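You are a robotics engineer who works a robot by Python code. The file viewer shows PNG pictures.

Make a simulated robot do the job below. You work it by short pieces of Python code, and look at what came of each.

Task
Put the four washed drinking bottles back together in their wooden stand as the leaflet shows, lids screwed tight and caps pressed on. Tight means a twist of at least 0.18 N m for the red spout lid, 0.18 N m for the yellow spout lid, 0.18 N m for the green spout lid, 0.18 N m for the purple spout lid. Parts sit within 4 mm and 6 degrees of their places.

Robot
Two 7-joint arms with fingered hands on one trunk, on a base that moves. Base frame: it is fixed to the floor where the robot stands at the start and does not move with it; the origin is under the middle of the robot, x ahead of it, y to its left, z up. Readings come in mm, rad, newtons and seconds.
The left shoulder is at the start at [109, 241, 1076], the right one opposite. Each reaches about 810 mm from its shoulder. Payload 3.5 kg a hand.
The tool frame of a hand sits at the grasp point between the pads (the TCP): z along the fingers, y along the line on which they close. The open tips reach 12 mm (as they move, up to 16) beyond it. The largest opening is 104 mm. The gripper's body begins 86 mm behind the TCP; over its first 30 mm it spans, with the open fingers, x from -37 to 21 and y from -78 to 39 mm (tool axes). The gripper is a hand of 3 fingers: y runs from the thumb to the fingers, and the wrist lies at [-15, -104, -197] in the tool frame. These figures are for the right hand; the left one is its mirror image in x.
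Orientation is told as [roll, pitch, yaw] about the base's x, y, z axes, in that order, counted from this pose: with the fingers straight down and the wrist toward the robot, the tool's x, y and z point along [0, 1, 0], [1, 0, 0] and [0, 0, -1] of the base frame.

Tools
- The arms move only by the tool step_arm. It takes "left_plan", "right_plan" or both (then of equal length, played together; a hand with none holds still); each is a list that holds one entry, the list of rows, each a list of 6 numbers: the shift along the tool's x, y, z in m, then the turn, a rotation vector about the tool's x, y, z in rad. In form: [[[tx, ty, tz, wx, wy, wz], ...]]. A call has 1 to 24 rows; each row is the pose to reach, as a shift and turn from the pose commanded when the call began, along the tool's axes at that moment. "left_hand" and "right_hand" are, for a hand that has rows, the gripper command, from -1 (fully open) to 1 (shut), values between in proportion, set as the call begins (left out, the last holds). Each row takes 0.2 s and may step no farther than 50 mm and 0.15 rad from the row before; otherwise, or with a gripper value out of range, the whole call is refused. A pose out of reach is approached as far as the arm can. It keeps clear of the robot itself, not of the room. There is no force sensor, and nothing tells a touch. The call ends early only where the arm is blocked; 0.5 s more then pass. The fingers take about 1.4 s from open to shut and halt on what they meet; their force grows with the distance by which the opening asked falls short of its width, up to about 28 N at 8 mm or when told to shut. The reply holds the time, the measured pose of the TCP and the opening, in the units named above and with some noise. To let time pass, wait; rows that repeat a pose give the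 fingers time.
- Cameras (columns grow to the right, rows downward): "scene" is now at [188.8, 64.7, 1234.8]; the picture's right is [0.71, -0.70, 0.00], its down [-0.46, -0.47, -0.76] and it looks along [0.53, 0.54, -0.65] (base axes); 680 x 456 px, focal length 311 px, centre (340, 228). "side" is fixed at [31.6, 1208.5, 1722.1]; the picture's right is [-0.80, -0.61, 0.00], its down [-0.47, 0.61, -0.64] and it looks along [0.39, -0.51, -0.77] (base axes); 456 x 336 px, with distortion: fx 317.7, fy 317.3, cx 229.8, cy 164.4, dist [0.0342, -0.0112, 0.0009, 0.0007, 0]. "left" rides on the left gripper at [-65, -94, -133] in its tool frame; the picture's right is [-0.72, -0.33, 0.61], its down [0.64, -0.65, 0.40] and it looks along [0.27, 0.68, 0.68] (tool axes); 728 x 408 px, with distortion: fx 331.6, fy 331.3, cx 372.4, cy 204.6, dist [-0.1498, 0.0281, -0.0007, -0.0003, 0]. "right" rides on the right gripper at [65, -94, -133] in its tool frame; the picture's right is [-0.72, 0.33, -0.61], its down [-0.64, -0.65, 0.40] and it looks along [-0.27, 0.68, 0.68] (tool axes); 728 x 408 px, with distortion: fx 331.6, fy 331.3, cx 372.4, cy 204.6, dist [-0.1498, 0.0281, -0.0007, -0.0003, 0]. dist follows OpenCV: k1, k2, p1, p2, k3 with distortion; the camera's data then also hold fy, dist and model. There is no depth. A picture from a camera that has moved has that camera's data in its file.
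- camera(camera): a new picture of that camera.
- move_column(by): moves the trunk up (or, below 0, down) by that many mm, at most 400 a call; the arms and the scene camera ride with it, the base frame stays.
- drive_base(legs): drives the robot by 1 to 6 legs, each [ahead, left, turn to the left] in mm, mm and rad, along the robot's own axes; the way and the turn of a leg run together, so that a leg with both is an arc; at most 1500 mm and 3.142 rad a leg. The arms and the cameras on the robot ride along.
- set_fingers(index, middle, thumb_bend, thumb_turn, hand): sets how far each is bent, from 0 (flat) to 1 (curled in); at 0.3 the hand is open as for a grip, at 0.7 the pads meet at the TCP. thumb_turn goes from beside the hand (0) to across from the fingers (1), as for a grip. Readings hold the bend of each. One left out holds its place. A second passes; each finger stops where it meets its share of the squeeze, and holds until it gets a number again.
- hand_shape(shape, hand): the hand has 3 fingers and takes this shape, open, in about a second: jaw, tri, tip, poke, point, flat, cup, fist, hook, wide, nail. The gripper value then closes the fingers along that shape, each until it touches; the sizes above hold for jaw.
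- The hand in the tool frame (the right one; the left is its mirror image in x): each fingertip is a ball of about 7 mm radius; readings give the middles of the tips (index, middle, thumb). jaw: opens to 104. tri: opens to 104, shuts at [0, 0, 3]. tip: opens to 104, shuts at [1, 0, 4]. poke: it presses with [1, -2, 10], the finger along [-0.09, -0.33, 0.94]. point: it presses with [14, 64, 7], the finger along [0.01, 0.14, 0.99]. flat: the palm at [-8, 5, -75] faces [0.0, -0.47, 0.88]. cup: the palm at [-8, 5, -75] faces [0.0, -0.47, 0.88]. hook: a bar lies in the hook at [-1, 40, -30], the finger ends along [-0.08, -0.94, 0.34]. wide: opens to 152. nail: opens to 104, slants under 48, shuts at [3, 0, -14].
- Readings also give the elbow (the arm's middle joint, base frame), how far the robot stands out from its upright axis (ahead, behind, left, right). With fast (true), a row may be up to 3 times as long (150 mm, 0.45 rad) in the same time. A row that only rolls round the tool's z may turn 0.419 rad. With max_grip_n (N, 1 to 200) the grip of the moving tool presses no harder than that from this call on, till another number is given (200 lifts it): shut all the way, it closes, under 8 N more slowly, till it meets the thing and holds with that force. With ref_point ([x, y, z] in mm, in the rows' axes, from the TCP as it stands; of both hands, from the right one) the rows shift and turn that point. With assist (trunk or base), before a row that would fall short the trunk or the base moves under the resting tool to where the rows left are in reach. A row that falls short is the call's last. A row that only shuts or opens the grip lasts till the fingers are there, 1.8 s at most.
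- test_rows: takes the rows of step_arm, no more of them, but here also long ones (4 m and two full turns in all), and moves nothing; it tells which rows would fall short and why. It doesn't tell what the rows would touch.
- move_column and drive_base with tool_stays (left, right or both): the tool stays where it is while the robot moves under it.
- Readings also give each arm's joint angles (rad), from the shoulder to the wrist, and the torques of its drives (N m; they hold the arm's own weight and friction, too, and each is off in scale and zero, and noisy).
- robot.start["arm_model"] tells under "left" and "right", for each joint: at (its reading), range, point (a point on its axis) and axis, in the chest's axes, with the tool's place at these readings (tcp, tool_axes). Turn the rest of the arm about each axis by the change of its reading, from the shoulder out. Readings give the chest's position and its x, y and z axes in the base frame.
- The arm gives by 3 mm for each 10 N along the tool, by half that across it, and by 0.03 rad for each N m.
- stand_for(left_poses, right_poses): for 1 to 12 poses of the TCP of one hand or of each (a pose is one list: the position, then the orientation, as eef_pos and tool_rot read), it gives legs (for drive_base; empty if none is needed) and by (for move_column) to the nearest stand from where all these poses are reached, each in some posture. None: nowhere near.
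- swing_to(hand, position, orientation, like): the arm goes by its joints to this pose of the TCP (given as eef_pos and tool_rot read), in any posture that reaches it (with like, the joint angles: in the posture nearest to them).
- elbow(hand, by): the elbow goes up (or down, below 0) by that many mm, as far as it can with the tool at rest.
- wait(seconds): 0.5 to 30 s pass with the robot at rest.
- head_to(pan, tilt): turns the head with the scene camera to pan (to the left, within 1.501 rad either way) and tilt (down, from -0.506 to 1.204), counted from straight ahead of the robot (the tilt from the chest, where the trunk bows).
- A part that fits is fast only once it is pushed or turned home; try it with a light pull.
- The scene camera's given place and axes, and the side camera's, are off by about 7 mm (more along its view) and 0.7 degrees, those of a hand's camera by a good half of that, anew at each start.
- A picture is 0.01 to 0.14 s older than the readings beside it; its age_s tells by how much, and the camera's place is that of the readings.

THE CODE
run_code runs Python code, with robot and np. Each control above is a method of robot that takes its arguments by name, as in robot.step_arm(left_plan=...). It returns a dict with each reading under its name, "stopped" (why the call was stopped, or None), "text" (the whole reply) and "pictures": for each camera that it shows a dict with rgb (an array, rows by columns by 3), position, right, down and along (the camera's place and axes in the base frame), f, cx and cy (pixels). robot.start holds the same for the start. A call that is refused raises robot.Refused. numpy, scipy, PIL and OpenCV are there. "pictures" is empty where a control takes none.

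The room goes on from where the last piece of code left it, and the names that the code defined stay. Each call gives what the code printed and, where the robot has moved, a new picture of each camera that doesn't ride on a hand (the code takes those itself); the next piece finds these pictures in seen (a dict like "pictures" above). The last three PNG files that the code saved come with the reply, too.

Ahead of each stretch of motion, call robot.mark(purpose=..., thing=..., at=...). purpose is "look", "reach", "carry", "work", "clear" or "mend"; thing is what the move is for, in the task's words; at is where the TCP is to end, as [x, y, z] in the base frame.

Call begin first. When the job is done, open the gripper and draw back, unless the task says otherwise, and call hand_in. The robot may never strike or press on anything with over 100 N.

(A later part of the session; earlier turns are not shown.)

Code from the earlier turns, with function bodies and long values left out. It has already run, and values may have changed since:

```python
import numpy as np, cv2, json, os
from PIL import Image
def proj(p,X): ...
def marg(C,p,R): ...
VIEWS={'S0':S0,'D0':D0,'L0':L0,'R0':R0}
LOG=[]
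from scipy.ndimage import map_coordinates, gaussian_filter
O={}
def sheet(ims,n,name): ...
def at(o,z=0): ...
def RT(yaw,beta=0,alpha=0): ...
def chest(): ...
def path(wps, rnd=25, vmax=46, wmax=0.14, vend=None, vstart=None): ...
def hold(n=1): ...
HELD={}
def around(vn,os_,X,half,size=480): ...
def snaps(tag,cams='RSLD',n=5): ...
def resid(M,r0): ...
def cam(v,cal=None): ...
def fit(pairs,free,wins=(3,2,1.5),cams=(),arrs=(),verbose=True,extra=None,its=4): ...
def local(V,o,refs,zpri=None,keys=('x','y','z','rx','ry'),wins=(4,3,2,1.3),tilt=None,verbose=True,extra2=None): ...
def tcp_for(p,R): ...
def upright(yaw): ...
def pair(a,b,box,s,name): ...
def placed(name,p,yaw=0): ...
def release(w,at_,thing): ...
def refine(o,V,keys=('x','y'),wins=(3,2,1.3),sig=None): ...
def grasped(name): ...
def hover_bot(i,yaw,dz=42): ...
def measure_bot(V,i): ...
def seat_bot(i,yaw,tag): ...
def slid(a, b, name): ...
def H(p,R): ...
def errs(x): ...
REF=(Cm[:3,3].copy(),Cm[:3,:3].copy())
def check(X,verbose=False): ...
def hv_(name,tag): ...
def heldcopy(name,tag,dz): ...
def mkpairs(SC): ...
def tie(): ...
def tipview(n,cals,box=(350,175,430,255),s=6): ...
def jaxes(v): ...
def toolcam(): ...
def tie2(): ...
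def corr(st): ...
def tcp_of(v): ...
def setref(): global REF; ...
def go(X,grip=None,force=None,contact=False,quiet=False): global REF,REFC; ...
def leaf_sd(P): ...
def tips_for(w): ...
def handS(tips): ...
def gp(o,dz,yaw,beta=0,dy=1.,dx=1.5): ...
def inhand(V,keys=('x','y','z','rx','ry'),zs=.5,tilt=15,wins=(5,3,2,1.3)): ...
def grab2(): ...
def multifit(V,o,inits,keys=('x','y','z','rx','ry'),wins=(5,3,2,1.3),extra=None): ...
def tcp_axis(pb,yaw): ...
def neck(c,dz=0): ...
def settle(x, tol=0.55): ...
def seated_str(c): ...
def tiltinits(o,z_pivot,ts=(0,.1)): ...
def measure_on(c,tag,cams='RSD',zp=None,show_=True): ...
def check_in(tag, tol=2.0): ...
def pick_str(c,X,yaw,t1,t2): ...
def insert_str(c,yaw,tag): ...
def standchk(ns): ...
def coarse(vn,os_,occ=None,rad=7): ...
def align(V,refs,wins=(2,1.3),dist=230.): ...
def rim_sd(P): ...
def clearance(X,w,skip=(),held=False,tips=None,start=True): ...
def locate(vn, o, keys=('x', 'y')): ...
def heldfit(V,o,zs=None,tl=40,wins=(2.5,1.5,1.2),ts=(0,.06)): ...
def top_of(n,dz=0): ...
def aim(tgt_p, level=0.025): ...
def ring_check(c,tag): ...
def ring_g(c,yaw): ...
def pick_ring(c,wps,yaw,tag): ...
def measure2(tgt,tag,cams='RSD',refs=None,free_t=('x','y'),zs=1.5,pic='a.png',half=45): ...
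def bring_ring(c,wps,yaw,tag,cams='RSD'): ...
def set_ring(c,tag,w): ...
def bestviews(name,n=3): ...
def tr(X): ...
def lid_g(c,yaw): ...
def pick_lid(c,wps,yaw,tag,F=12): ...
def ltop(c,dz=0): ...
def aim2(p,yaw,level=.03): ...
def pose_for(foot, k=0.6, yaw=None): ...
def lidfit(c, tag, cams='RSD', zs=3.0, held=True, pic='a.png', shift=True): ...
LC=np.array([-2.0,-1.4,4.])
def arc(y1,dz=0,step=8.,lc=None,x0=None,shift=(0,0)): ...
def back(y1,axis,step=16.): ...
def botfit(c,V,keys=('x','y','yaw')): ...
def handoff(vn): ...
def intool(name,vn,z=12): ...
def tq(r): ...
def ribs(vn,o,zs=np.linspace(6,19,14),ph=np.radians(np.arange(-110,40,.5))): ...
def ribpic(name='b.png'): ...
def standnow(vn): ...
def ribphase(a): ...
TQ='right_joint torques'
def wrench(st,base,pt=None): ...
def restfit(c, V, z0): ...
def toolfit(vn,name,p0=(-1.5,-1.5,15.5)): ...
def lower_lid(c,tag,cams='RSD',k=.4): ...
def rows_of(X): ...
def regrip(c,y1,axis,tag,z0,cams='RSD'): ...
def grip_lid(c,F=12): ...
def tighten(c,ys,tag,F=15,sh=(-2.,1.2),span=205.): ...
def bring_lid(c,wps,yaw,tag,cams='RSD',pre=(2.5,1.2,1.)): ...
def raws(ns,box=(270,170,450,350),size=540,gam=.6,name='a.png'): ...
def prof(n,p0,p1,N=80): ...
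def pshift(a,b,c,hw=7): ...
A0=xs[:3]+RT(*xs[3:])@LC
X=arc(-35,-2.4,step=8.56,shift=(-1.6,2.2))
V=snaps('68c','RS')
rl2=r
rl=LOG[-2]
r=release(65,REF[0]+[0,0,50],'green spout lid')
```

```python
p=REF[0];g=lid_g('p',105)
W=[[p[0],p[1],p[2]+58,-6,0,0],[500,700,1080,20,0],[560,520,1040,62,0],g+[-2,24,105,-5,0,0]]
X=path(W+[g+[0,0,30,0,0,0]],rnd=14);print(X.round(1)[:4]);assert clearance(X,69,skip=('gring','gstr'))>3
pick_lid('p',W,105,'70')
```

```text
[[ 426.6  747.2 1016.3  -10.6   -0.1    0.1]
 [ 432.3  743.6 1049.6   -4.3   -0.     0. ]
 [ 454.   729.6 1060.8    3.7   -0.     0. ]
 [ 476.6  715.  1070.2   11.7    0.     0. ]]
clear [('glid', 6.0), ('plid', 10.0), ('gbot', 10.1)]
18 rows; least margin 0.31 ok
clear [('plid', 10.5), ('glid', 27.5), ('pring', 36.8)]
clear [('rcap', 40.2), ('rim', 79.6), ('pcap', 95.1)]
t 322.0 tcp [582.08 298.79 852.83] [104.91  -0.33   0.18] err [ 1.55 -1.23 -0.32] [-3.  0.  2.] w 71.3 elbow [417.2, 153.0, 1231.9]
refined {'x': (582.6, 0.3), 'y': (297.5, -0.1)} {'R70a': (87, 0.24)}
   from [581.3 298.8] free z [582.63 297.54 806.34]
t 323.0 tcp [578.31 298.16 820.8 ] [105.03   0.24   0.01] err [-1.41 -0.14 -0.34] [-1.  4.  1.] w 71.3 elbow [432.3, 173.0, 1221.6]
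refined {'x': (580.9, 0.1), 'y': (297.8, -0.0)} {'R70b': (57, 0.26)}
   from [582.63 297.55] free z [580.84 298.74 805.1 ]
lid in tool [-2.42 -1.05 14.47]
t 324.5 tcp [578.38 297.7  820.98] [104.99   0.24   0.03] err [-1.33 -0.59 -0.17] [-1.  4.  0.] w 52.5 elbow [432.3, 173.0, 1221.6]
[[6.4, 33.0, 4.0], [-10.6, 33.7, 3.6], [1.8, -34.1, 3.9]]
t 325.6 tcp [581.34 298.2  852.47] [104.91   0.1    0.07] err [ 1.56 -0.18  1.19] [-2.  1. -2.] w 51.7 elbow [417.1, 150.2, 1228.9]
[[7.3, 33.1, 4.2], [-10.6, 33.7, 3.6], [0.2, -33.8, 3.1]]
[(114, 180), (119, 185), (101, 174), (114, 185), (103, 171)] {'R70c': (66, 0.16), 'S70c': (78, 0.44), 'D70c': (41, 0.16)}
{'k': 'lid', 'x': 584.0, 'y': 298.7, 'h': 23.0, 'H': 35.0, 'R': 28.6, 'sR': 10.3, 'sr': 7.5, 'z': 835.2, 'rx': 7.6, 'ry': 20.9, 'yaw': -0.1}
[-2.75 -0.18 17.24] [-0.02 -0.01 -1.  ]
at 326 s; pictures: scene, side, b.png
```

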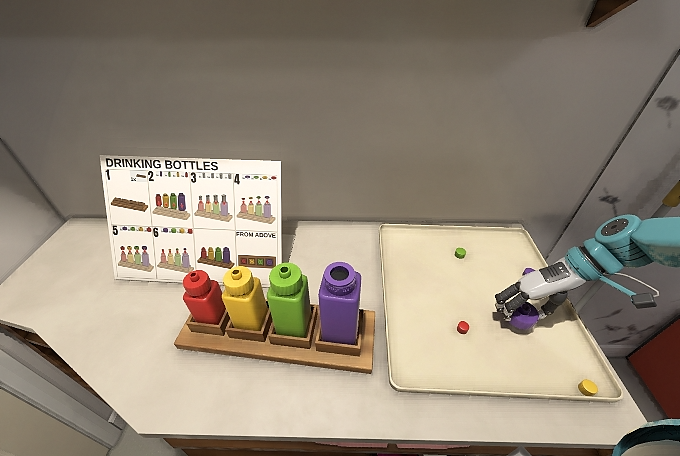

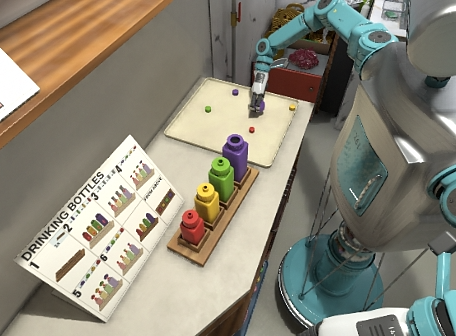

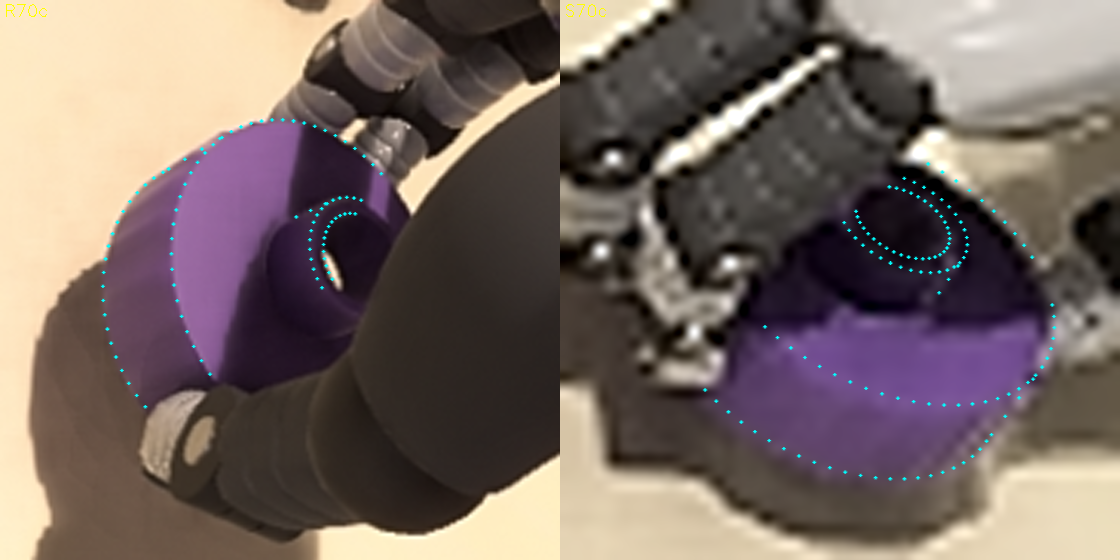

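```python
def topview(vn,c,half=48,size=384):
    b=O[c+'bot'];q=cam(VIEWS[vn]);z=at(b,b['h'])[2]-1.5;g=np.linspace(-half,half,size);U,Vv=np.meshgrid(g,g);a=np.radians(O['stand']['yaw'])
    d=np.array([np.cos(a),np.sin(a),0]);l=np.array([-np.sin(a),np.cos(a),0]);P=np.r_[b['x'],b['y'],z]-U[...,None]*l-Vv[...,None]*d;uv=proj(q,P.reshape(-1,3))
    im=np.stack([map_coordinates(VIEWS[vn]['rgb'][...,k].astype(float),[uv[:,1],uv[:,0]],order=3) for k in range(3)],-1).reshape(size,size,3).clip(0,255)
    im=(255*(im/255)**.75).astype(np.uint8).copy();s=size/2/half
    for e in(-1,1):
        k=int(round(size/2+e*b['w']/2*s));im[k,::8]=(0,255,255);im[::8,k]=(0,255,255)
    return im
Image.fromarray(np.vstack([np.hstack([topview(vn,c) for c in'rygp']) for vn in('S54c','S70c')])).save('a.png')
for vn in('S54c','S62c','S66c','S70c'):
    for c in'rygp':
        b=O[c+'bot'];x=dict(b);occ=[x]+[y for y in O.values() if y is not b];fit([(vn,x,occ)],[(x,k) for k in('x','y','yaw')],wins=(2,1.3),verbose=False);print(c,[round(float(x[k]),1) for k in('x','y','yaw')],end=' ')
    print(vn)
```

```text
r [393.9, 918.1, 10.0] y [407.0, 832.3, 5.7] g [424.4, 744.2, 7.6] p [440.8, 650.7, 7.0] S54c
r [394.5, 918.8, 8.7] y [407.2, 832.6, 4.6] g [424.2, 744.2, 7.8] p [440.9, 650.8, 6.9] S62c
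r [394.7, 918.8, 9.1] y [405.1, 830.7, -3.0] g [424.5, 744.3, 7.9] p [440.9, 650.7, 7.3] S66c
r [394.6, 918.9, 9.3] y [404.9, 830.6, -3.2] g [423.2, 744.4, 5.0] p [440.5, 650.6, 7.5] S70c
at 326 s; pictures: a.png
```

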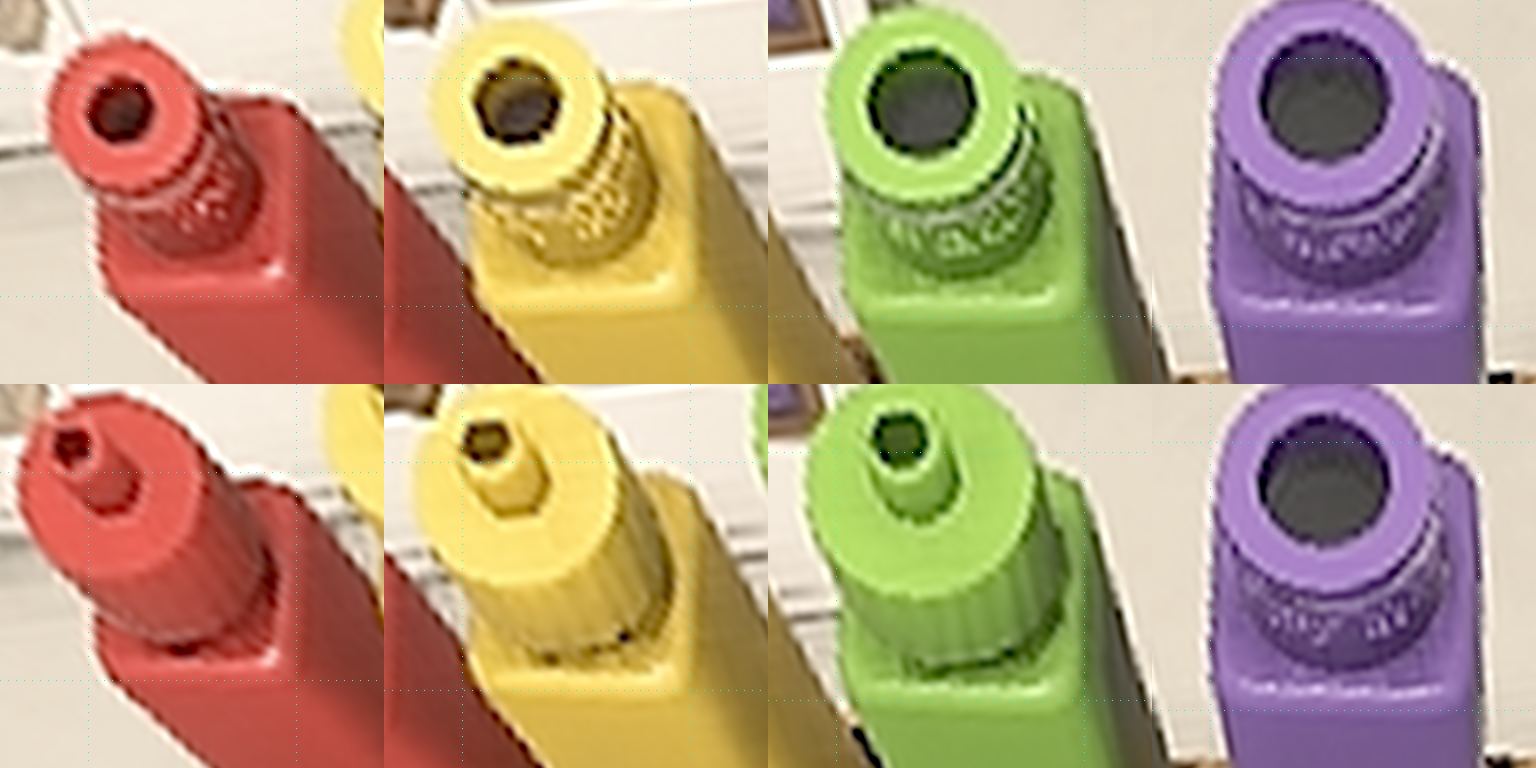

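```python
o=O['pring'];x=dict(o);occ=[x]+[y for y in O.values() if y is not o]
for V in(['S70c','D70c'],['S66c','D66c'],['S62c','D62c']):
    x=dict(o);occ=[x]+[y for y in O.values() if y is not o];fit([(n,x,occ) for n in V],[(x,k) for k in'xyz'],wins=(2,1.3),verbose=False);print(at(x)-neck('p'),end=' ');botfit('p',V)
HELD['R']=RT(105).T@upright(0);HELD['p'][:]=[-2.4,-.6,16.8]
bring_lid('p',[[578,315,920,107,0],[540,470,1060,138],[480,610,1100,162]],170,'71',pre=(2.5,1.,0))
```

```text
[ 0.25  1.78 -0.42] bottle {'x': 440.99, 'y': 650.76, 'yaw': 7.35} moved {'x': 0.79, 'y': 0.42, 'yaw': -0.33}
[ 0.27  1.77 -0.5 ] bottle {'x': 441.04, 'y': 650.72, 'yaw': 7.26} moved {'x': 0.85, 'y': 0.39, 'yaw': -0.42}
[ 0.09  1.84 -0.26] bottle {'x': 441.04, 'y': 650.8, 'yaw': 6.79} moved {'x': 0.85, 'y': 0.47, 'yaw': -0.88}
14 rows; least margin 0.5 ok
clear [('pring', 7.4), ('pstr', 11.4), ('pbot', 14.4)]
t 328.7 tcp [ 440.67  649.37 1039.53] [170.03   0.42  -0.31] err [ 0.79 -0.32 -0.53] [-7.  2. -1.] w 51.6 elbow [497.8, 371.8, 1255.8]
{'R71a': (451, 0.33), 'S71a': (852, 0.27), 'D71a': (792, 0.25)}
{'R71a': [-0.0, -1.0, 0.9, 3.7, -5.0, 0.0]}
[(143, 198), (143, 197), (135, 199), (136, 191), (144, 201)] {'R71a': (55, 0.26), 'S71a': (61, 0.19), 'D71a': (85, 0.17)}
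{'k': 'lid', 'x': 439.5, 'y': 650.8, 'h': 23.0, 'H': 35.0, 'R': 28.6, 'sR': 10.3, 'sr': 7.5, 'z': 1021.6, 'rx': -26.1, 'ry': 30.8, 'yaw': 65.3}
hand off [-1.76 -1.26 -0.59] slip [-0.32  0.49 -0.49] OFF [-0.91 -1.29  5.79] tilt -26 31
off neck [-0.71  0.42 12.19]
at 329 s; pictures: scene, side, a.png
```

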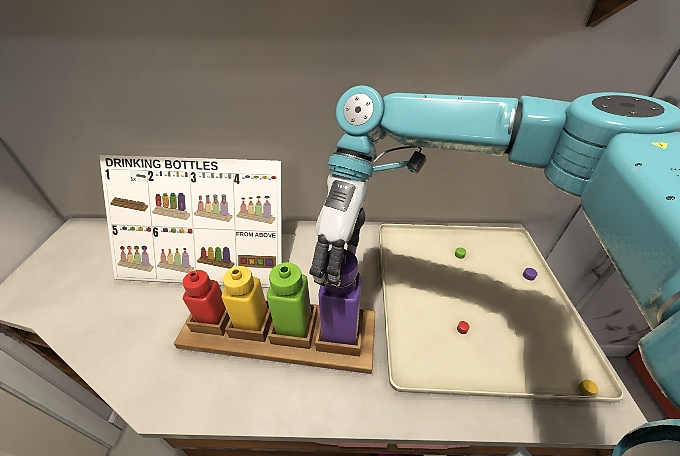

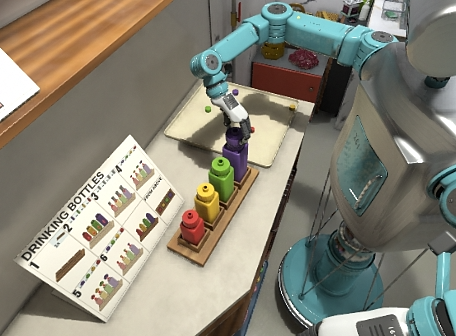

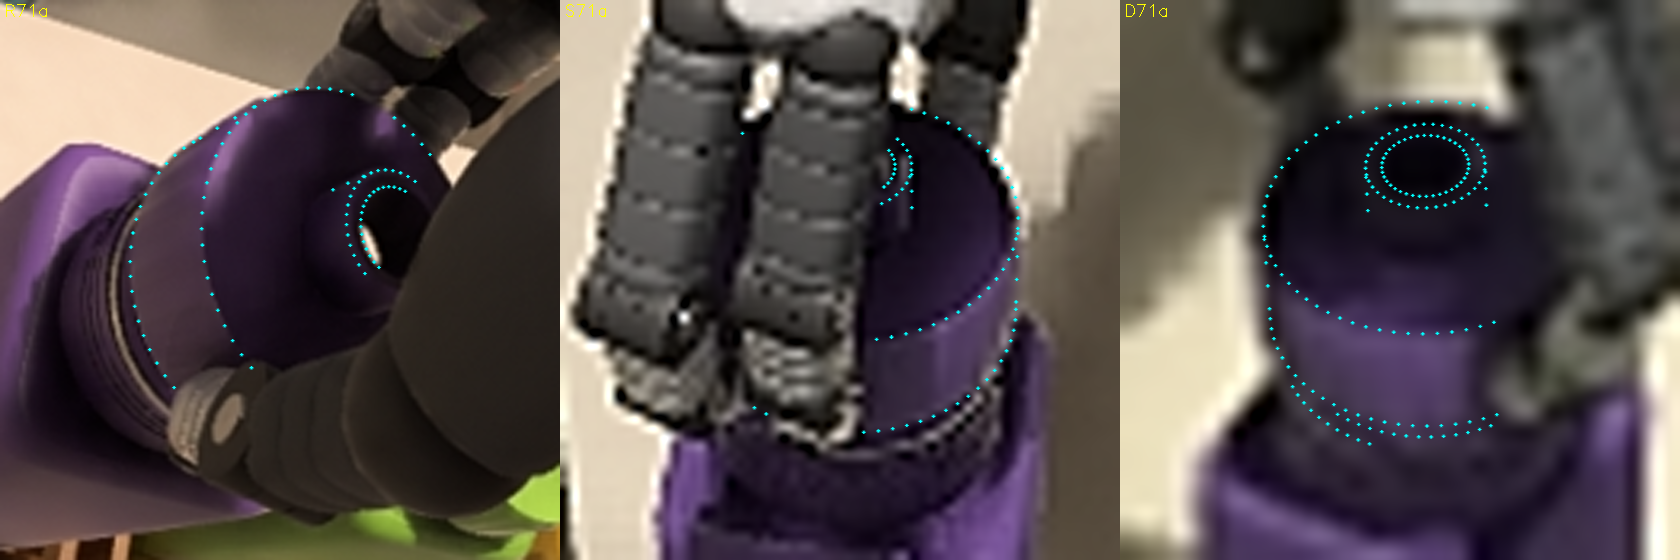

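```python
x0=hold()[0].copy();x0[2]-=24
for ye in(-10,-25,-34):
    X=np.vstack([x0,arc(ye,-2,step=9.,x0=x0)]);print(ye,tr(X)[:300])
O['pbot'].update(x=440.6,y=650.6)
x1=pose_for(np.r_[440.5,651.6,top_of('pring',1.8)[2]],k=.4);print(hold()[0],x1)
r=go([x1+[0,0,1.5,0,0,0],x1]);V=measure2('pring','71b','RSD',half=50,free_t=());print('off neck',at(O['plid'])-neck('p'))
```

```text
-10 every row is in reach
right fingertips at the last pose, as now bent (base frame): [[479.0, 653.0, 1010.0], [476.0, 635.0, 1010.0], [411.0, 659.0, 1011.0]]
-25 every row is in reach
right fingertips at the last pose, as now bent (base frame): [[478.0, 644.0, 1010.0], [471.0, 627.0, 1010.0], [415.0, 667.0, 1011.0]]
-34 every row is in reach
right fingertips at the last pose, as now bent (base frame): [[477.0, 638.0, 1010.0], [467.0, 623.0, 1010.0], [418.0, 671.0, 1011.0]]
[ 439.88  649.68 1040.05  170.1     0.02   -0.24] [ 441.07  650.18 1035.79  170.11   -0.69    0.35]
t 329.3 tcp [ 441.95  650.54 1034.6 ] [170.03  -0.42   0.28] err [ 0.87  0.36 -1.19] [-5.  2. -1.] w 51.6 elbow [499.6, 372.3, 1253.4]
{'R71b': (445, 0.35), 'S71b': (832, 0.26), 'D71b': (776, 0.25)}
{'R71b': [0.2, -1.4, 0.2, 2.2, -4.3, -0.0]}
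[(134, 204), (131, 202), (130, 206), (134, 204), (131, 203)] {'R71b': (55, 0.29), 'S71b': (58, 0.19), 'D71b': (91, 0.35)}
{'k': 'lid', 'x': 441.4, 'y': 652.0, 'h': 23.0, 'H': 35.0, 'R': 28.6, 'sR': 10.3, 'sr': 7.5, 'z': 1017.3, 'rx': -17.5, 'ry': 11.6, 'yaw': 65.2}
hand off [ 0.34 -0.09  0.76] slip [ 0.05 -0.02 -0.22] OFF [ 0.99 -0.    1.42] tilt -17 12
off neck [0.78 1.44 7.81]
at 329 s; pictures: scene, side, a.png
```

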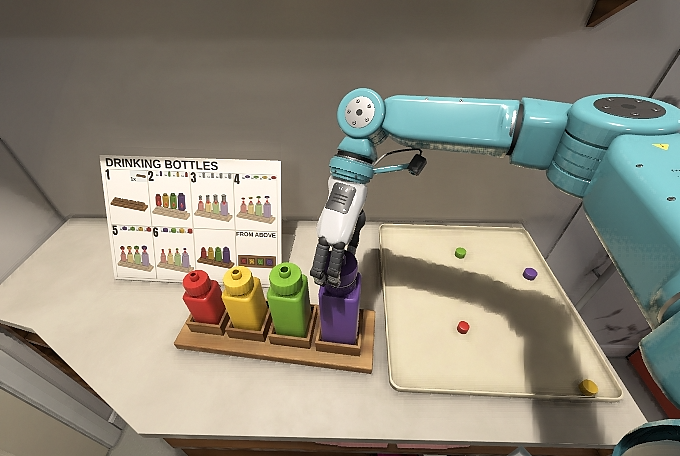

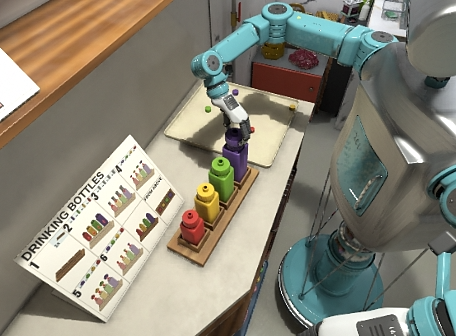

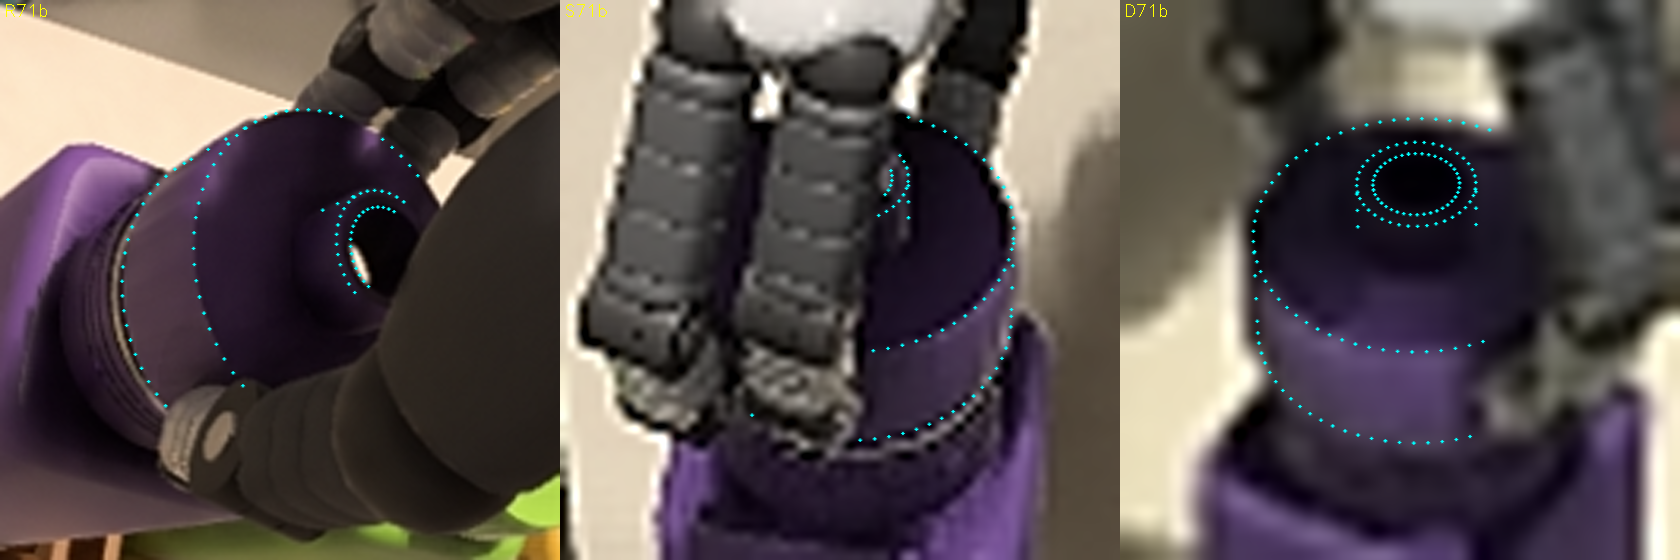

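```python
x0=hold()[0]
r=go([x0+np.r_[d,0,0,0] for d in[(-.6,-.3,-1),(-.6,-.6,-3.5),(-.6,-1.4,-6),(-.6,-1.6,-10)]],contact=True);V=lidfit('p','71c')
print('below ring top',at(O['plid'])[2]-top_of('pring')[2])
for nm,c in dict(hole=(372,272),topfar=(352,226),topright=(388,240)).items(): print(nm,pshift('R71b','R71c',c))
raws(['R71a','R71b','R71c'],name='b.png')
```

```text
t 330.4 tcp [ 442.    648.1  1025.34] [170.02  -0.46   0.17] err [ 1.49 -0.46 -0.46] [-3.  4. -1.] w 51.6 elbow [498.4, 369.3, 1252.3]
{'R71c': (397, 0.29), 'S71c': (827, 0.26), 'D71c': (770, 0.25)}
{'R71c': [-0.4, -1.2, 0.7, 2.1, -5.0, -1.9]}
[(123, 198), (120, 191), (125, 196), (124, 185), (116, 192)] {'R71c': (51, 0.23), 'S71c': (57, 0.37), 'D71c': (88, 0.28)}
{'k': 'lid', 'x': 441.8, 'y': 649.6, 'h': 23.0, 'H': 35.0, 'R': 28.6, 'sR': 10.3, 'sr': 7.5, 'z': 1007.1, 'rx': -17.5, 'ry': 0.1, 'yaw': 65.3}
slip [ 0.32 -0.01 -0.01] LID off neck [ 1.17 -1.04 -2.3 ] top [ 1.17 -1.04 20.7 ] tilt -17 0 torques [11.91, 0.66, 5.01, 0.44, 0.5, 0.0, 0.03] tips [[7.3, 33.1, 4.2], [-10.6, 33.7, 3.6], [1.3, -34.1, 3.2]]
below ring top -8.697553025227762
hole (np.float64(0.6), np.float64(-4.0), np.float64(1.2))
topfar (np.float64(1.0), np.float64(-0.4), np.float64(0.0))
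topright (np.float64(0.97), np.float64(-0.2), np.float64(0.0))
at 330 s; pictures: scene, side, a.png, b.png
```

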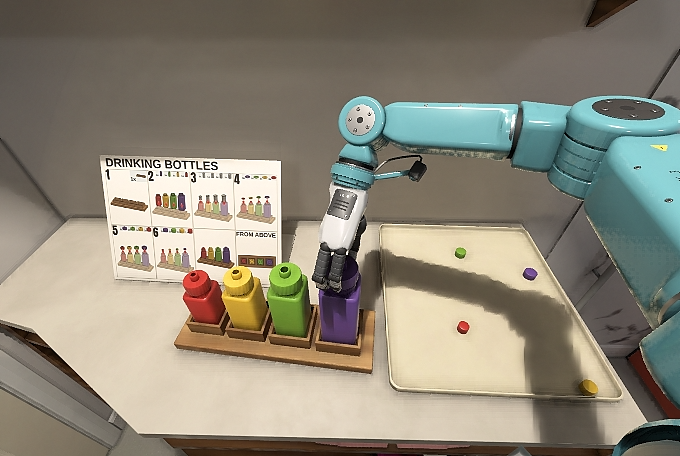

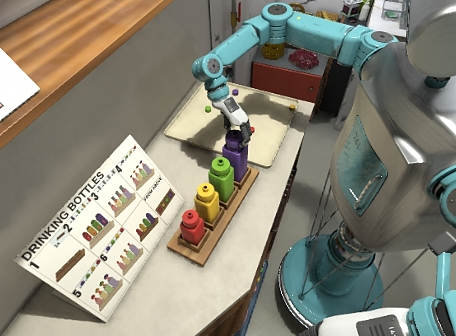

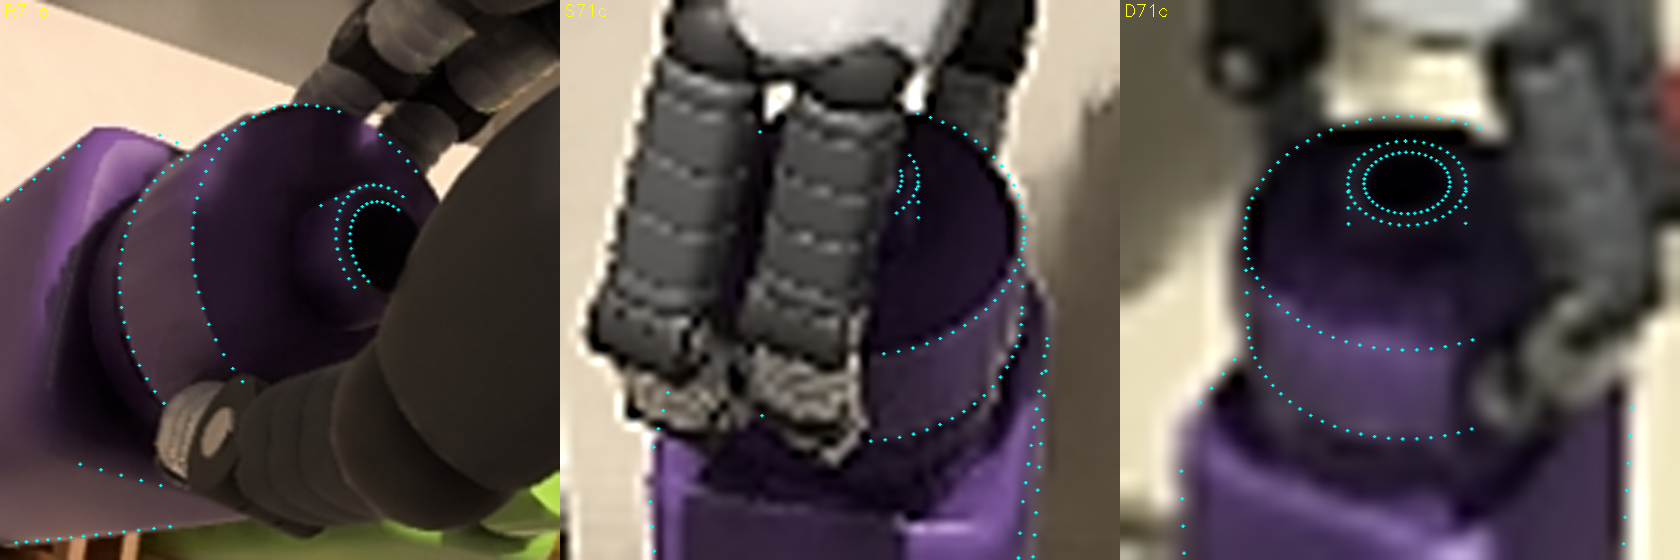

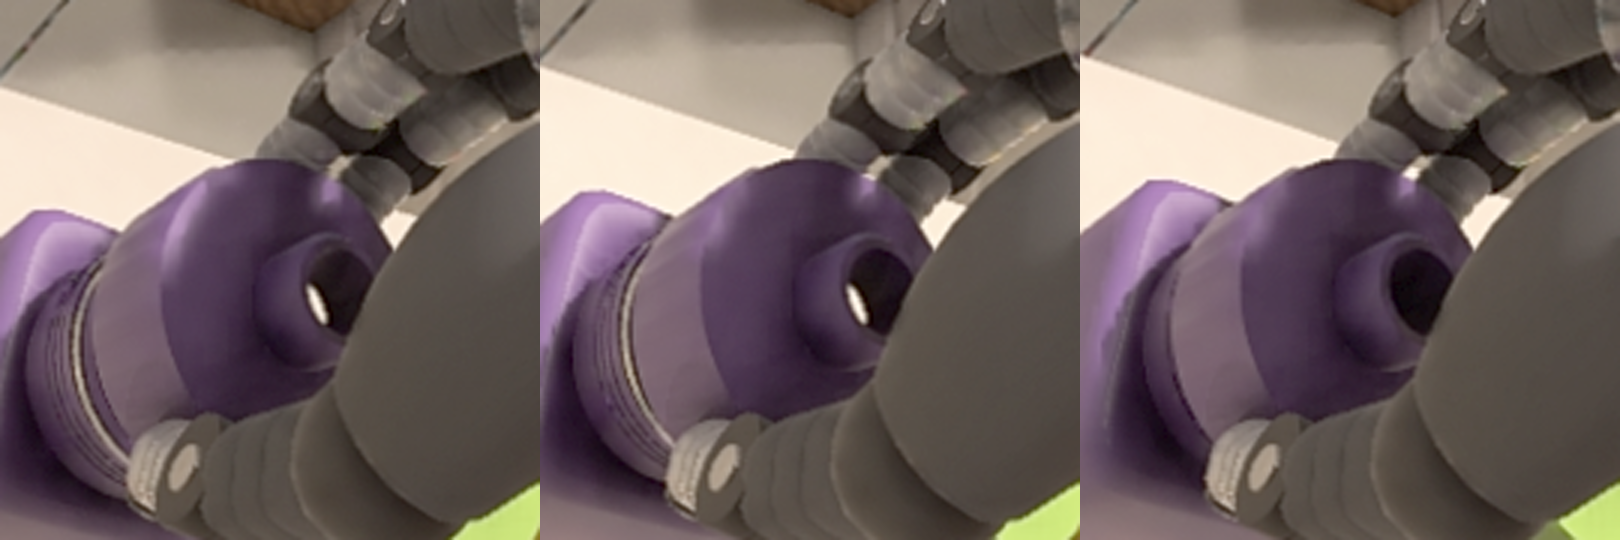

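```python
x0=hold()[0];x1=x0+[-.6,.6,-8.3,0,0,0]
r=go([x0+t*(x1-x0) for t in(.4,.7,.9,1)],contact=True);V=lidfit('p','71d');print('below ring top',at(O['plid'])[2]-top_of('pring')[2])
xs=hold()[0];A0=xs[:3]+RT(*xs[3:])@LC
X=arc(-30,-2.4,step=8.56,shift=(-2,2));print(tr(X));clearance(X,53,skip=('plid','pring','pstr','pbot'))
```

```text
t 331.6 tcp [ 440.45  648.45 1018.29] [170.02  -0.46   0.32] err [ 0.52 -0.7   0.8 ] [-4.  1. -1.] w 51.5 elbow [497.8, 368.6, 1248.0]
{'R71d': (406, 0.32), 'S71d': (826, 0.27), 'D71d': (771, 0.26)}
{'R71d': [-0.3, -0.8, 0.8, 1.1, -2.8, -1.4]}
[(123, 187), (125, 184), (121, 184), (121, 181), (123, 187)] {'R71d': (48, 0.23), 'S71d': (51, 0.39), 'D71d': (85, 0.24)}
{'k': 'lid', 'x': 440.3, 'y': 650.4, 'h': 23.0, 'H': 35.0, 'R': 28.6, 'sR': 10.3, 'sr': 7.5, 'z': 1000.1, 'rx': -33.7, 'ry': 7.8, 'yaw': 65.2}
slip [-0.19 -0.21 -0.09] LID off neck [-0.26 -0.24 -9.37] top [-0.26 -0.24 13.63] tilt -34 8 torques [11.18, -0.63, 4.56, 0.06, 0.49, 0.03, 0.11] tips [[7.1, 31.4, 4.3], [-10.6, 33.7, 3.6], [1.3, -34.1, 3.2]]
below ring top -15.76316355049596
every row is in reach
right fingertips at the last pose, as now bent (base frame): [[474.0, 643.0, 1011.0], [467.0, 626.0, 1011.0], [414.0, 671.0, 1012.0]]
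clear [('glid', 17.6), ('gring', 22.0), ('gstr', 24.4)]
at 332 s; pictures: scene, side, a.png
```

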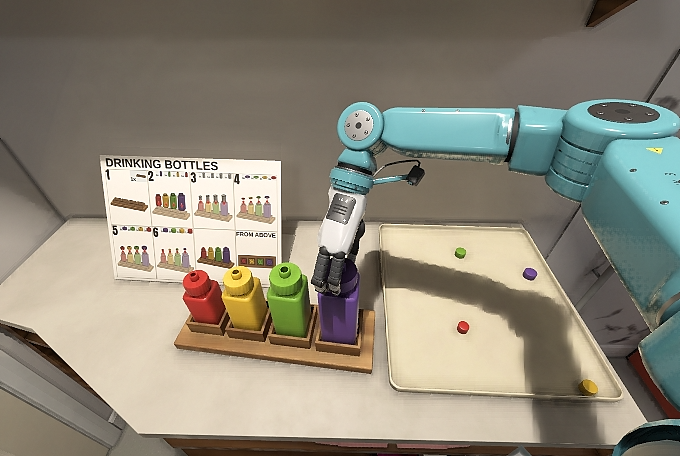

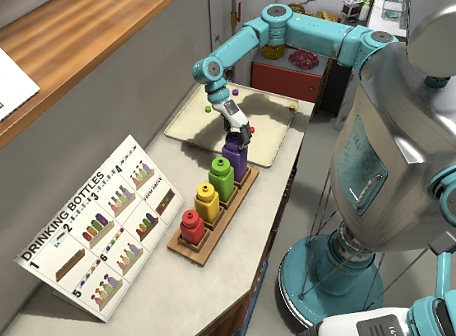

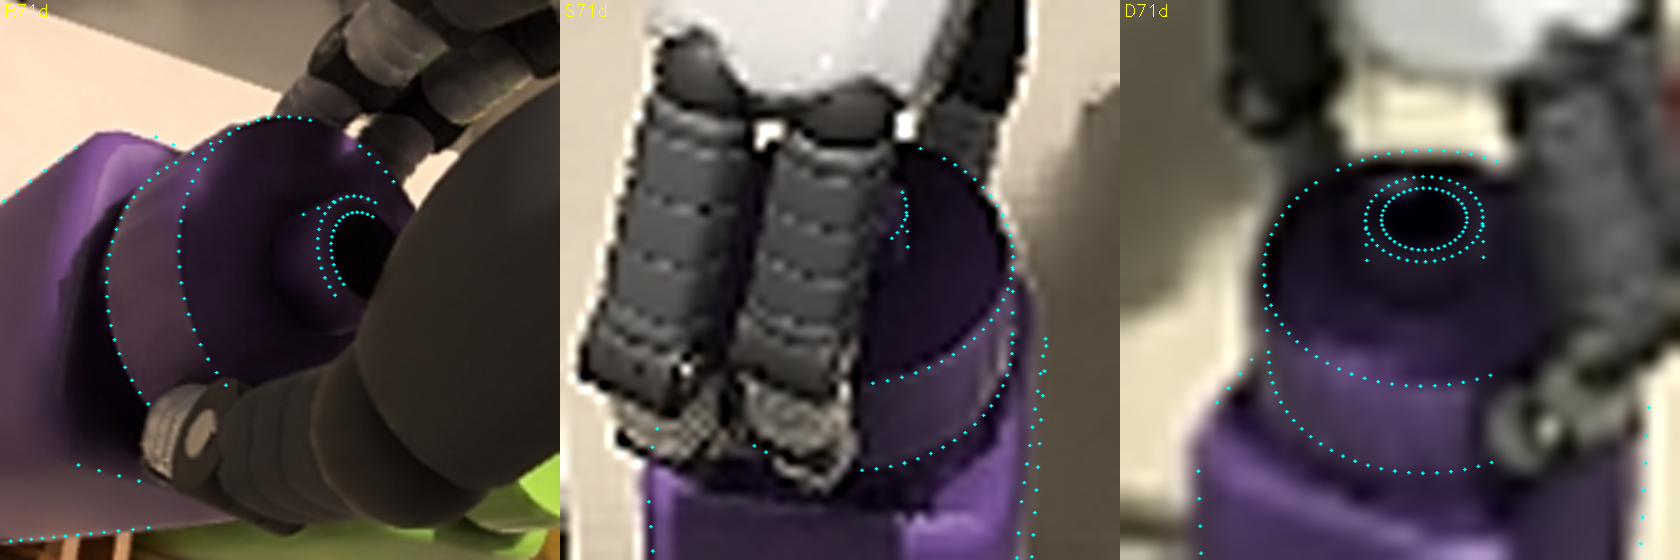

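```python
X=arc(-30,-2.4,step=8.56,shift=(-1.5,1.5));check(X)
robot.mark(purpose='work',thing='purple spout lid',at=X[-1][:3].round().tolist())
r=go(X,contact=True);print(tq(r),r['right_joint angles']);V=snaps('72a','RSD');sheet([around(n,[O['pbot']],neck('p',-10),60,500) for n in V],3,'b.png');print(standnow(V[1]))
assert r[TQ][6]<.22 and r['right_fingertips'][2][0]>-2
rel=regrip('p',171,A0+[0,0,-1.7],'72b',-11)
```

```text
24 rows; least margin 0.18 ok
t 337.0 tcp [ 442.96  652.64 1014.93] [-30.2   -0.75   0.12] err [ 0.91 -0.31  0.65] [-1. -5. -5.] w 50.6 elbow [472.7, 465.8, 1306.2]
j7 0.01 j6 -0.29 j5 0.46 tips [[7.1, 31.4, 4.3], [-10.6, 33.7, 3.6], [1.3, -34.1, 3.2]] [1.881, 0.457, -1.972, 1.957, 1.395, -1.815, 2.721]
[418.82 779.83   9.7 ]
14 rows; least margin 0.18 ok
clear [('pbot', 5.3), ('glid', 14.7), ('gring', 18.6)]
t 338.2 tcp [ 442.31  651.69 1013.89] [-29.97  -1.06   0.37] err [ 0.25 -1.26 -0.39] [-3.  2. -1.] w 69.2 elbow [474.6, 467.4, 1306.8]
j7 0.04 j6 -0.57 j5 -0.28 tips [[6.2, 41.4, 3.9], [-11.0, 41.2, 3.1], [-0.3, -43.0, 2.8]]
t 341.4 tcp [ 440.28  648.95 1016.62] [171.24  -0.11  -0.33] err [-0.07 -0.79  0.03] [1. 7. 6.] w 69.5 elbow [501.3, 376.9, 1261.6]
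j7 0.10 j6 -0.10 j5 0.43 tips [[6.2, 41.4, 3.9], [-10.8, 41.8, 3.1], [-0.3, -43.0, 2.8]]
{'R72b': (398, 0.28), 'S72b': (825, 0.26), 'D72b': (766, 0.25)}
{'R72b': [-0.3, -0.5, 1.1, 2.3, -4.9, -1.3]}
[(152, 223), (152, 220), (148, 220), (151, 211), (148, 217)] {'R72b': (62, 0.27), 'S72b': (59, 0.24), 'D72b': (102, 0.2)}
{'k': 'lid', 'x': 440.9, 'y': 648.9, 'h': 23.0, 'H': 35.0, 'R': 28.6, 'sR': 10.3, 'sr': 7.5, 'z': 998.3, 'rx': -7.1, 'ry': 6.3, 'yaw': 0.0}
slip [ 0.26 -1.75 -0.19] LID off neck [  0.26  -1.75 -11.19] top [ 0.26 -1.75 11.81] tilt -7 6 torques [12.07, 0.07, 5.12, 0.13, 0.43, -0.1, 0.1] tips [[6.2, 41.4, 3.9], [-10.8, 41.8, 3.1], [-0.3, -43.0, 2.8]]
bottle {'x': 440.85, 'y': 650.48, 'yaw': 7.1} moved {'x': 0.25, 'y': -0.12, 'yaw': -0.57}
stand [418.81 779.8    9.68]
lid mid in tool [-1.02 -1.64  5.25]
at 341 s; pictures: scene, side, b.png, a.png
```

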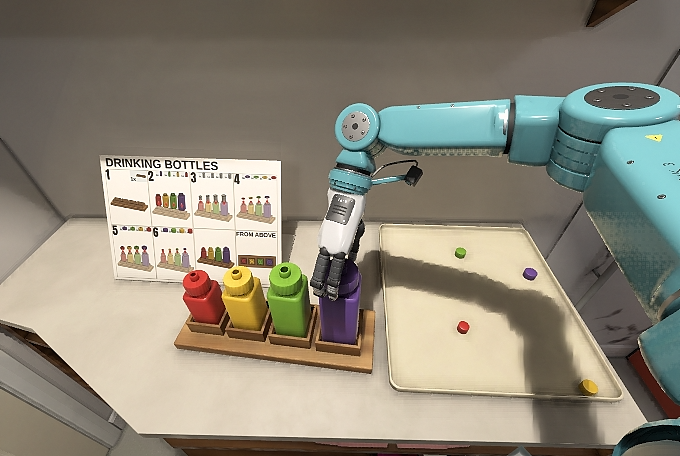

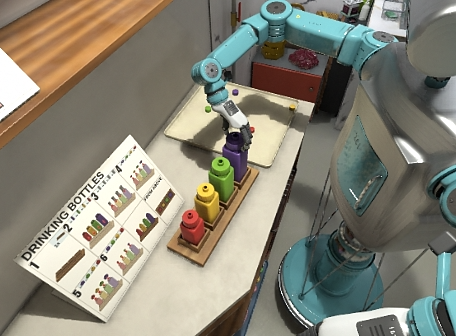

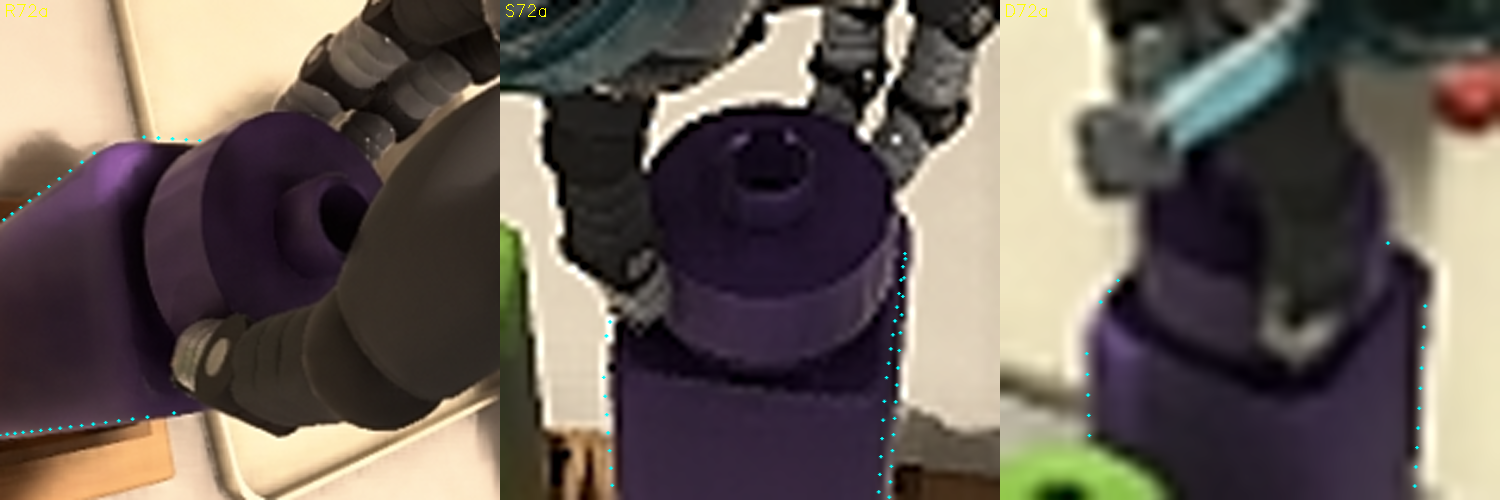

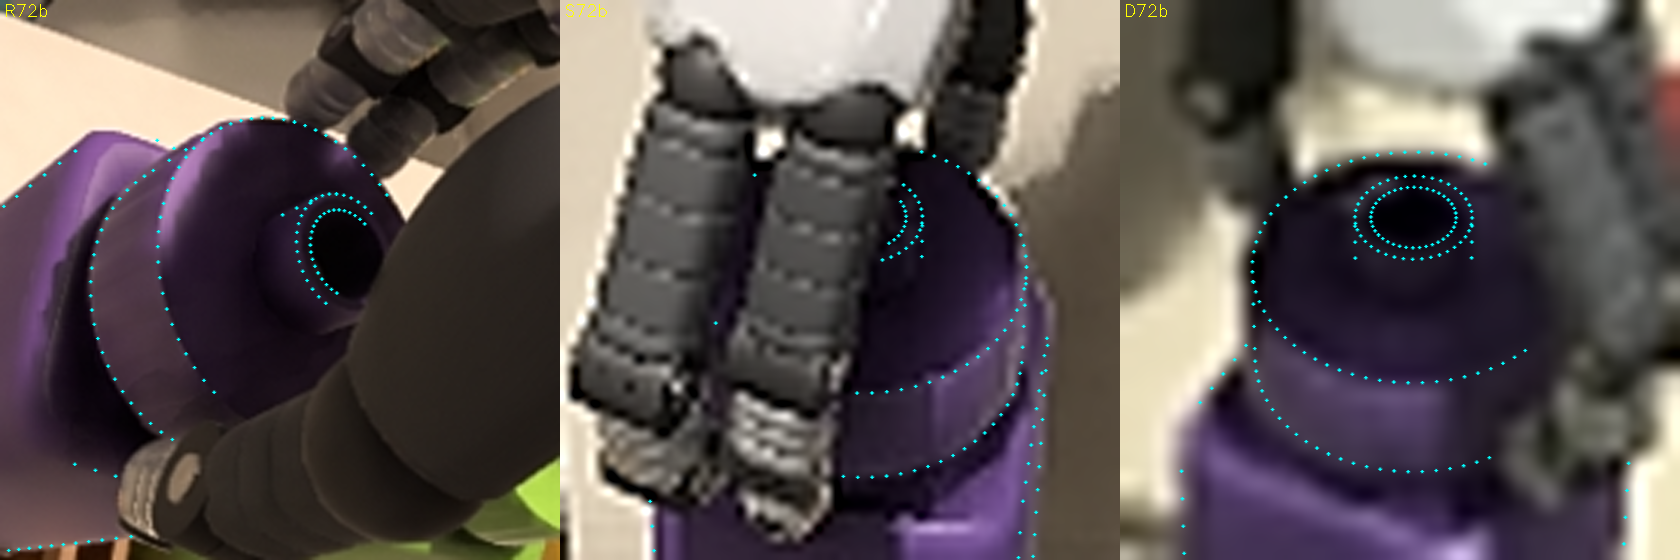

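```python
X=arc(-30,-2.4,step=8.56,shift=(-1.6,1.8));check(X);assert clearance(X,53,skip=('plid','pring','pstr','pbot'))>4
grip_lid('p');r=go(X,contact=True);print(tq(r),r['right_joint angles']);V=snaps('72c','RS');print(standnow(V[1]));sheet([around(n,[O['pbot']],neck('p',-10),60,500) for n in V],2,'b.png')
assert r[TQ][6]<.22 and r['right_fingertips'][2][0]>-2
rel=regrip('p',171,A0+[0,-.2,-3.4],'72d',-12.8)
```

```text
24 rows; least margin 0.19 ok
clear [('glid', 17.2), ('gring', 21.6), ('gstr', 23.6)]
t 342.9 tcp [ 441.35  649.8  1016.48] [171.1   -0.09  -0.25] err [ 1.    0.07 -0.12] [0. 6. 3.] w 52.2 elbow [500.9, 375.4, 1264.1]
j7 0.11 j6 -0.20 j5 0.55 tips [[5.8, 32.2, 3.7], [-11.2, 33.3, 4.2], [0.2, -35.2, 2.8]]
t 348.2 tcp [ 441.81  653.91 1015.23] [-29.73  -0.07   0.06] err [-0.48  0.16  1.83] [ 3. -2.  3.] w 51.9 elbow [472.4, 465.9, 1309.1]
j7 0.12 j6 -0.21 j5 -0.26 tips [[5.8, 32.2, 3.7], [-11.2, 33.3, 4.2], [0.2, -35.2, 2.8]] [1.918, 0.449, -2.0, 1.976, 1.408, -1.792, 2.738]
[418.94 779.84   9.65]
14 rows; least margin 0.18 ok
clear [('pbot', 4.6), ('glid', 13.1), ('gring', 17.7)]
t 349.5 tcp [ 441.72  653.81 1012.8 ] [-29.74   0.     0.03] err [-0.57  0.06 -0.59] [ 4. -3.  3.] w 71.8 elbow [472.4, 465.9, 1309.1]
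j7 0.15 j6 -0.61 j5 -0.25 tips [[6.3, 42.1, 4.0], [-11.7, 41.2, 3.4], [0.2, -43.2, 3.1]]
t 352.8 tcp [ 439.2   650.75 1015.04] [171.25  -0.19  -0.1 ] err [-1.15  1.19  0.14] [1. 3. 6.] w 71.9 elbow [499.2, 378.2, 1267.6]
j7 0.02 j6 -0.19 j5 0.57 tips [[6.3, 42.1, 4.0], [-11.7, 41.2, 3.4], [0.2, -43.2, 3.1]]
{'R72d': (394, 0.34), 'S72d': (825, 0.25), 'D72d': (766, 0.25)}
{'R72d': [-0.8, -0.7, -0.1, 0.6, -5.5, -0.6]}
[(150, 213), (150, 215), (147, 214), (139, 204), (145, 210)] {'R72d': (58, 0.22), 'S72d': (69, 0.32), 'D72d': (88, 0.14)}
{'k': 'lid', 'x': 441.1, 'y': 649.0, 'h': 23.0, 'H': 35.0, 'R': 28.6, 'sR': 10.3, 'sr': 7.5, 'z': 997.0, 'rx': -14.6, 'ry': 8.1, 'yaw': -0.0}
slip [ 0.45 -1.6   0.39] LID off neck [  0.45  -1.6  -12.41] top [ 0.45 -1.6  10.59] tilt -15 8 torques [11.81, -0.49, 5.03, -0.66, 0.57, -0.19, 0.02] tips [[6.3, 42.1, 4.0], [-11.7, 41.2, 3.4], [0.2, -43.2, 3.1]]
bottle {'x': 441.05, 'y': 650.65, 'yaw': 6.41} moved {'x': 0.45, 'y': 0.05, 'yaw': -1.27}
stand [418.83 779.81   9.69]
lid mid in tool [-0.38 -1.92  5.35]
at 353 s; pictures: scene, side, b.png, a.png
```

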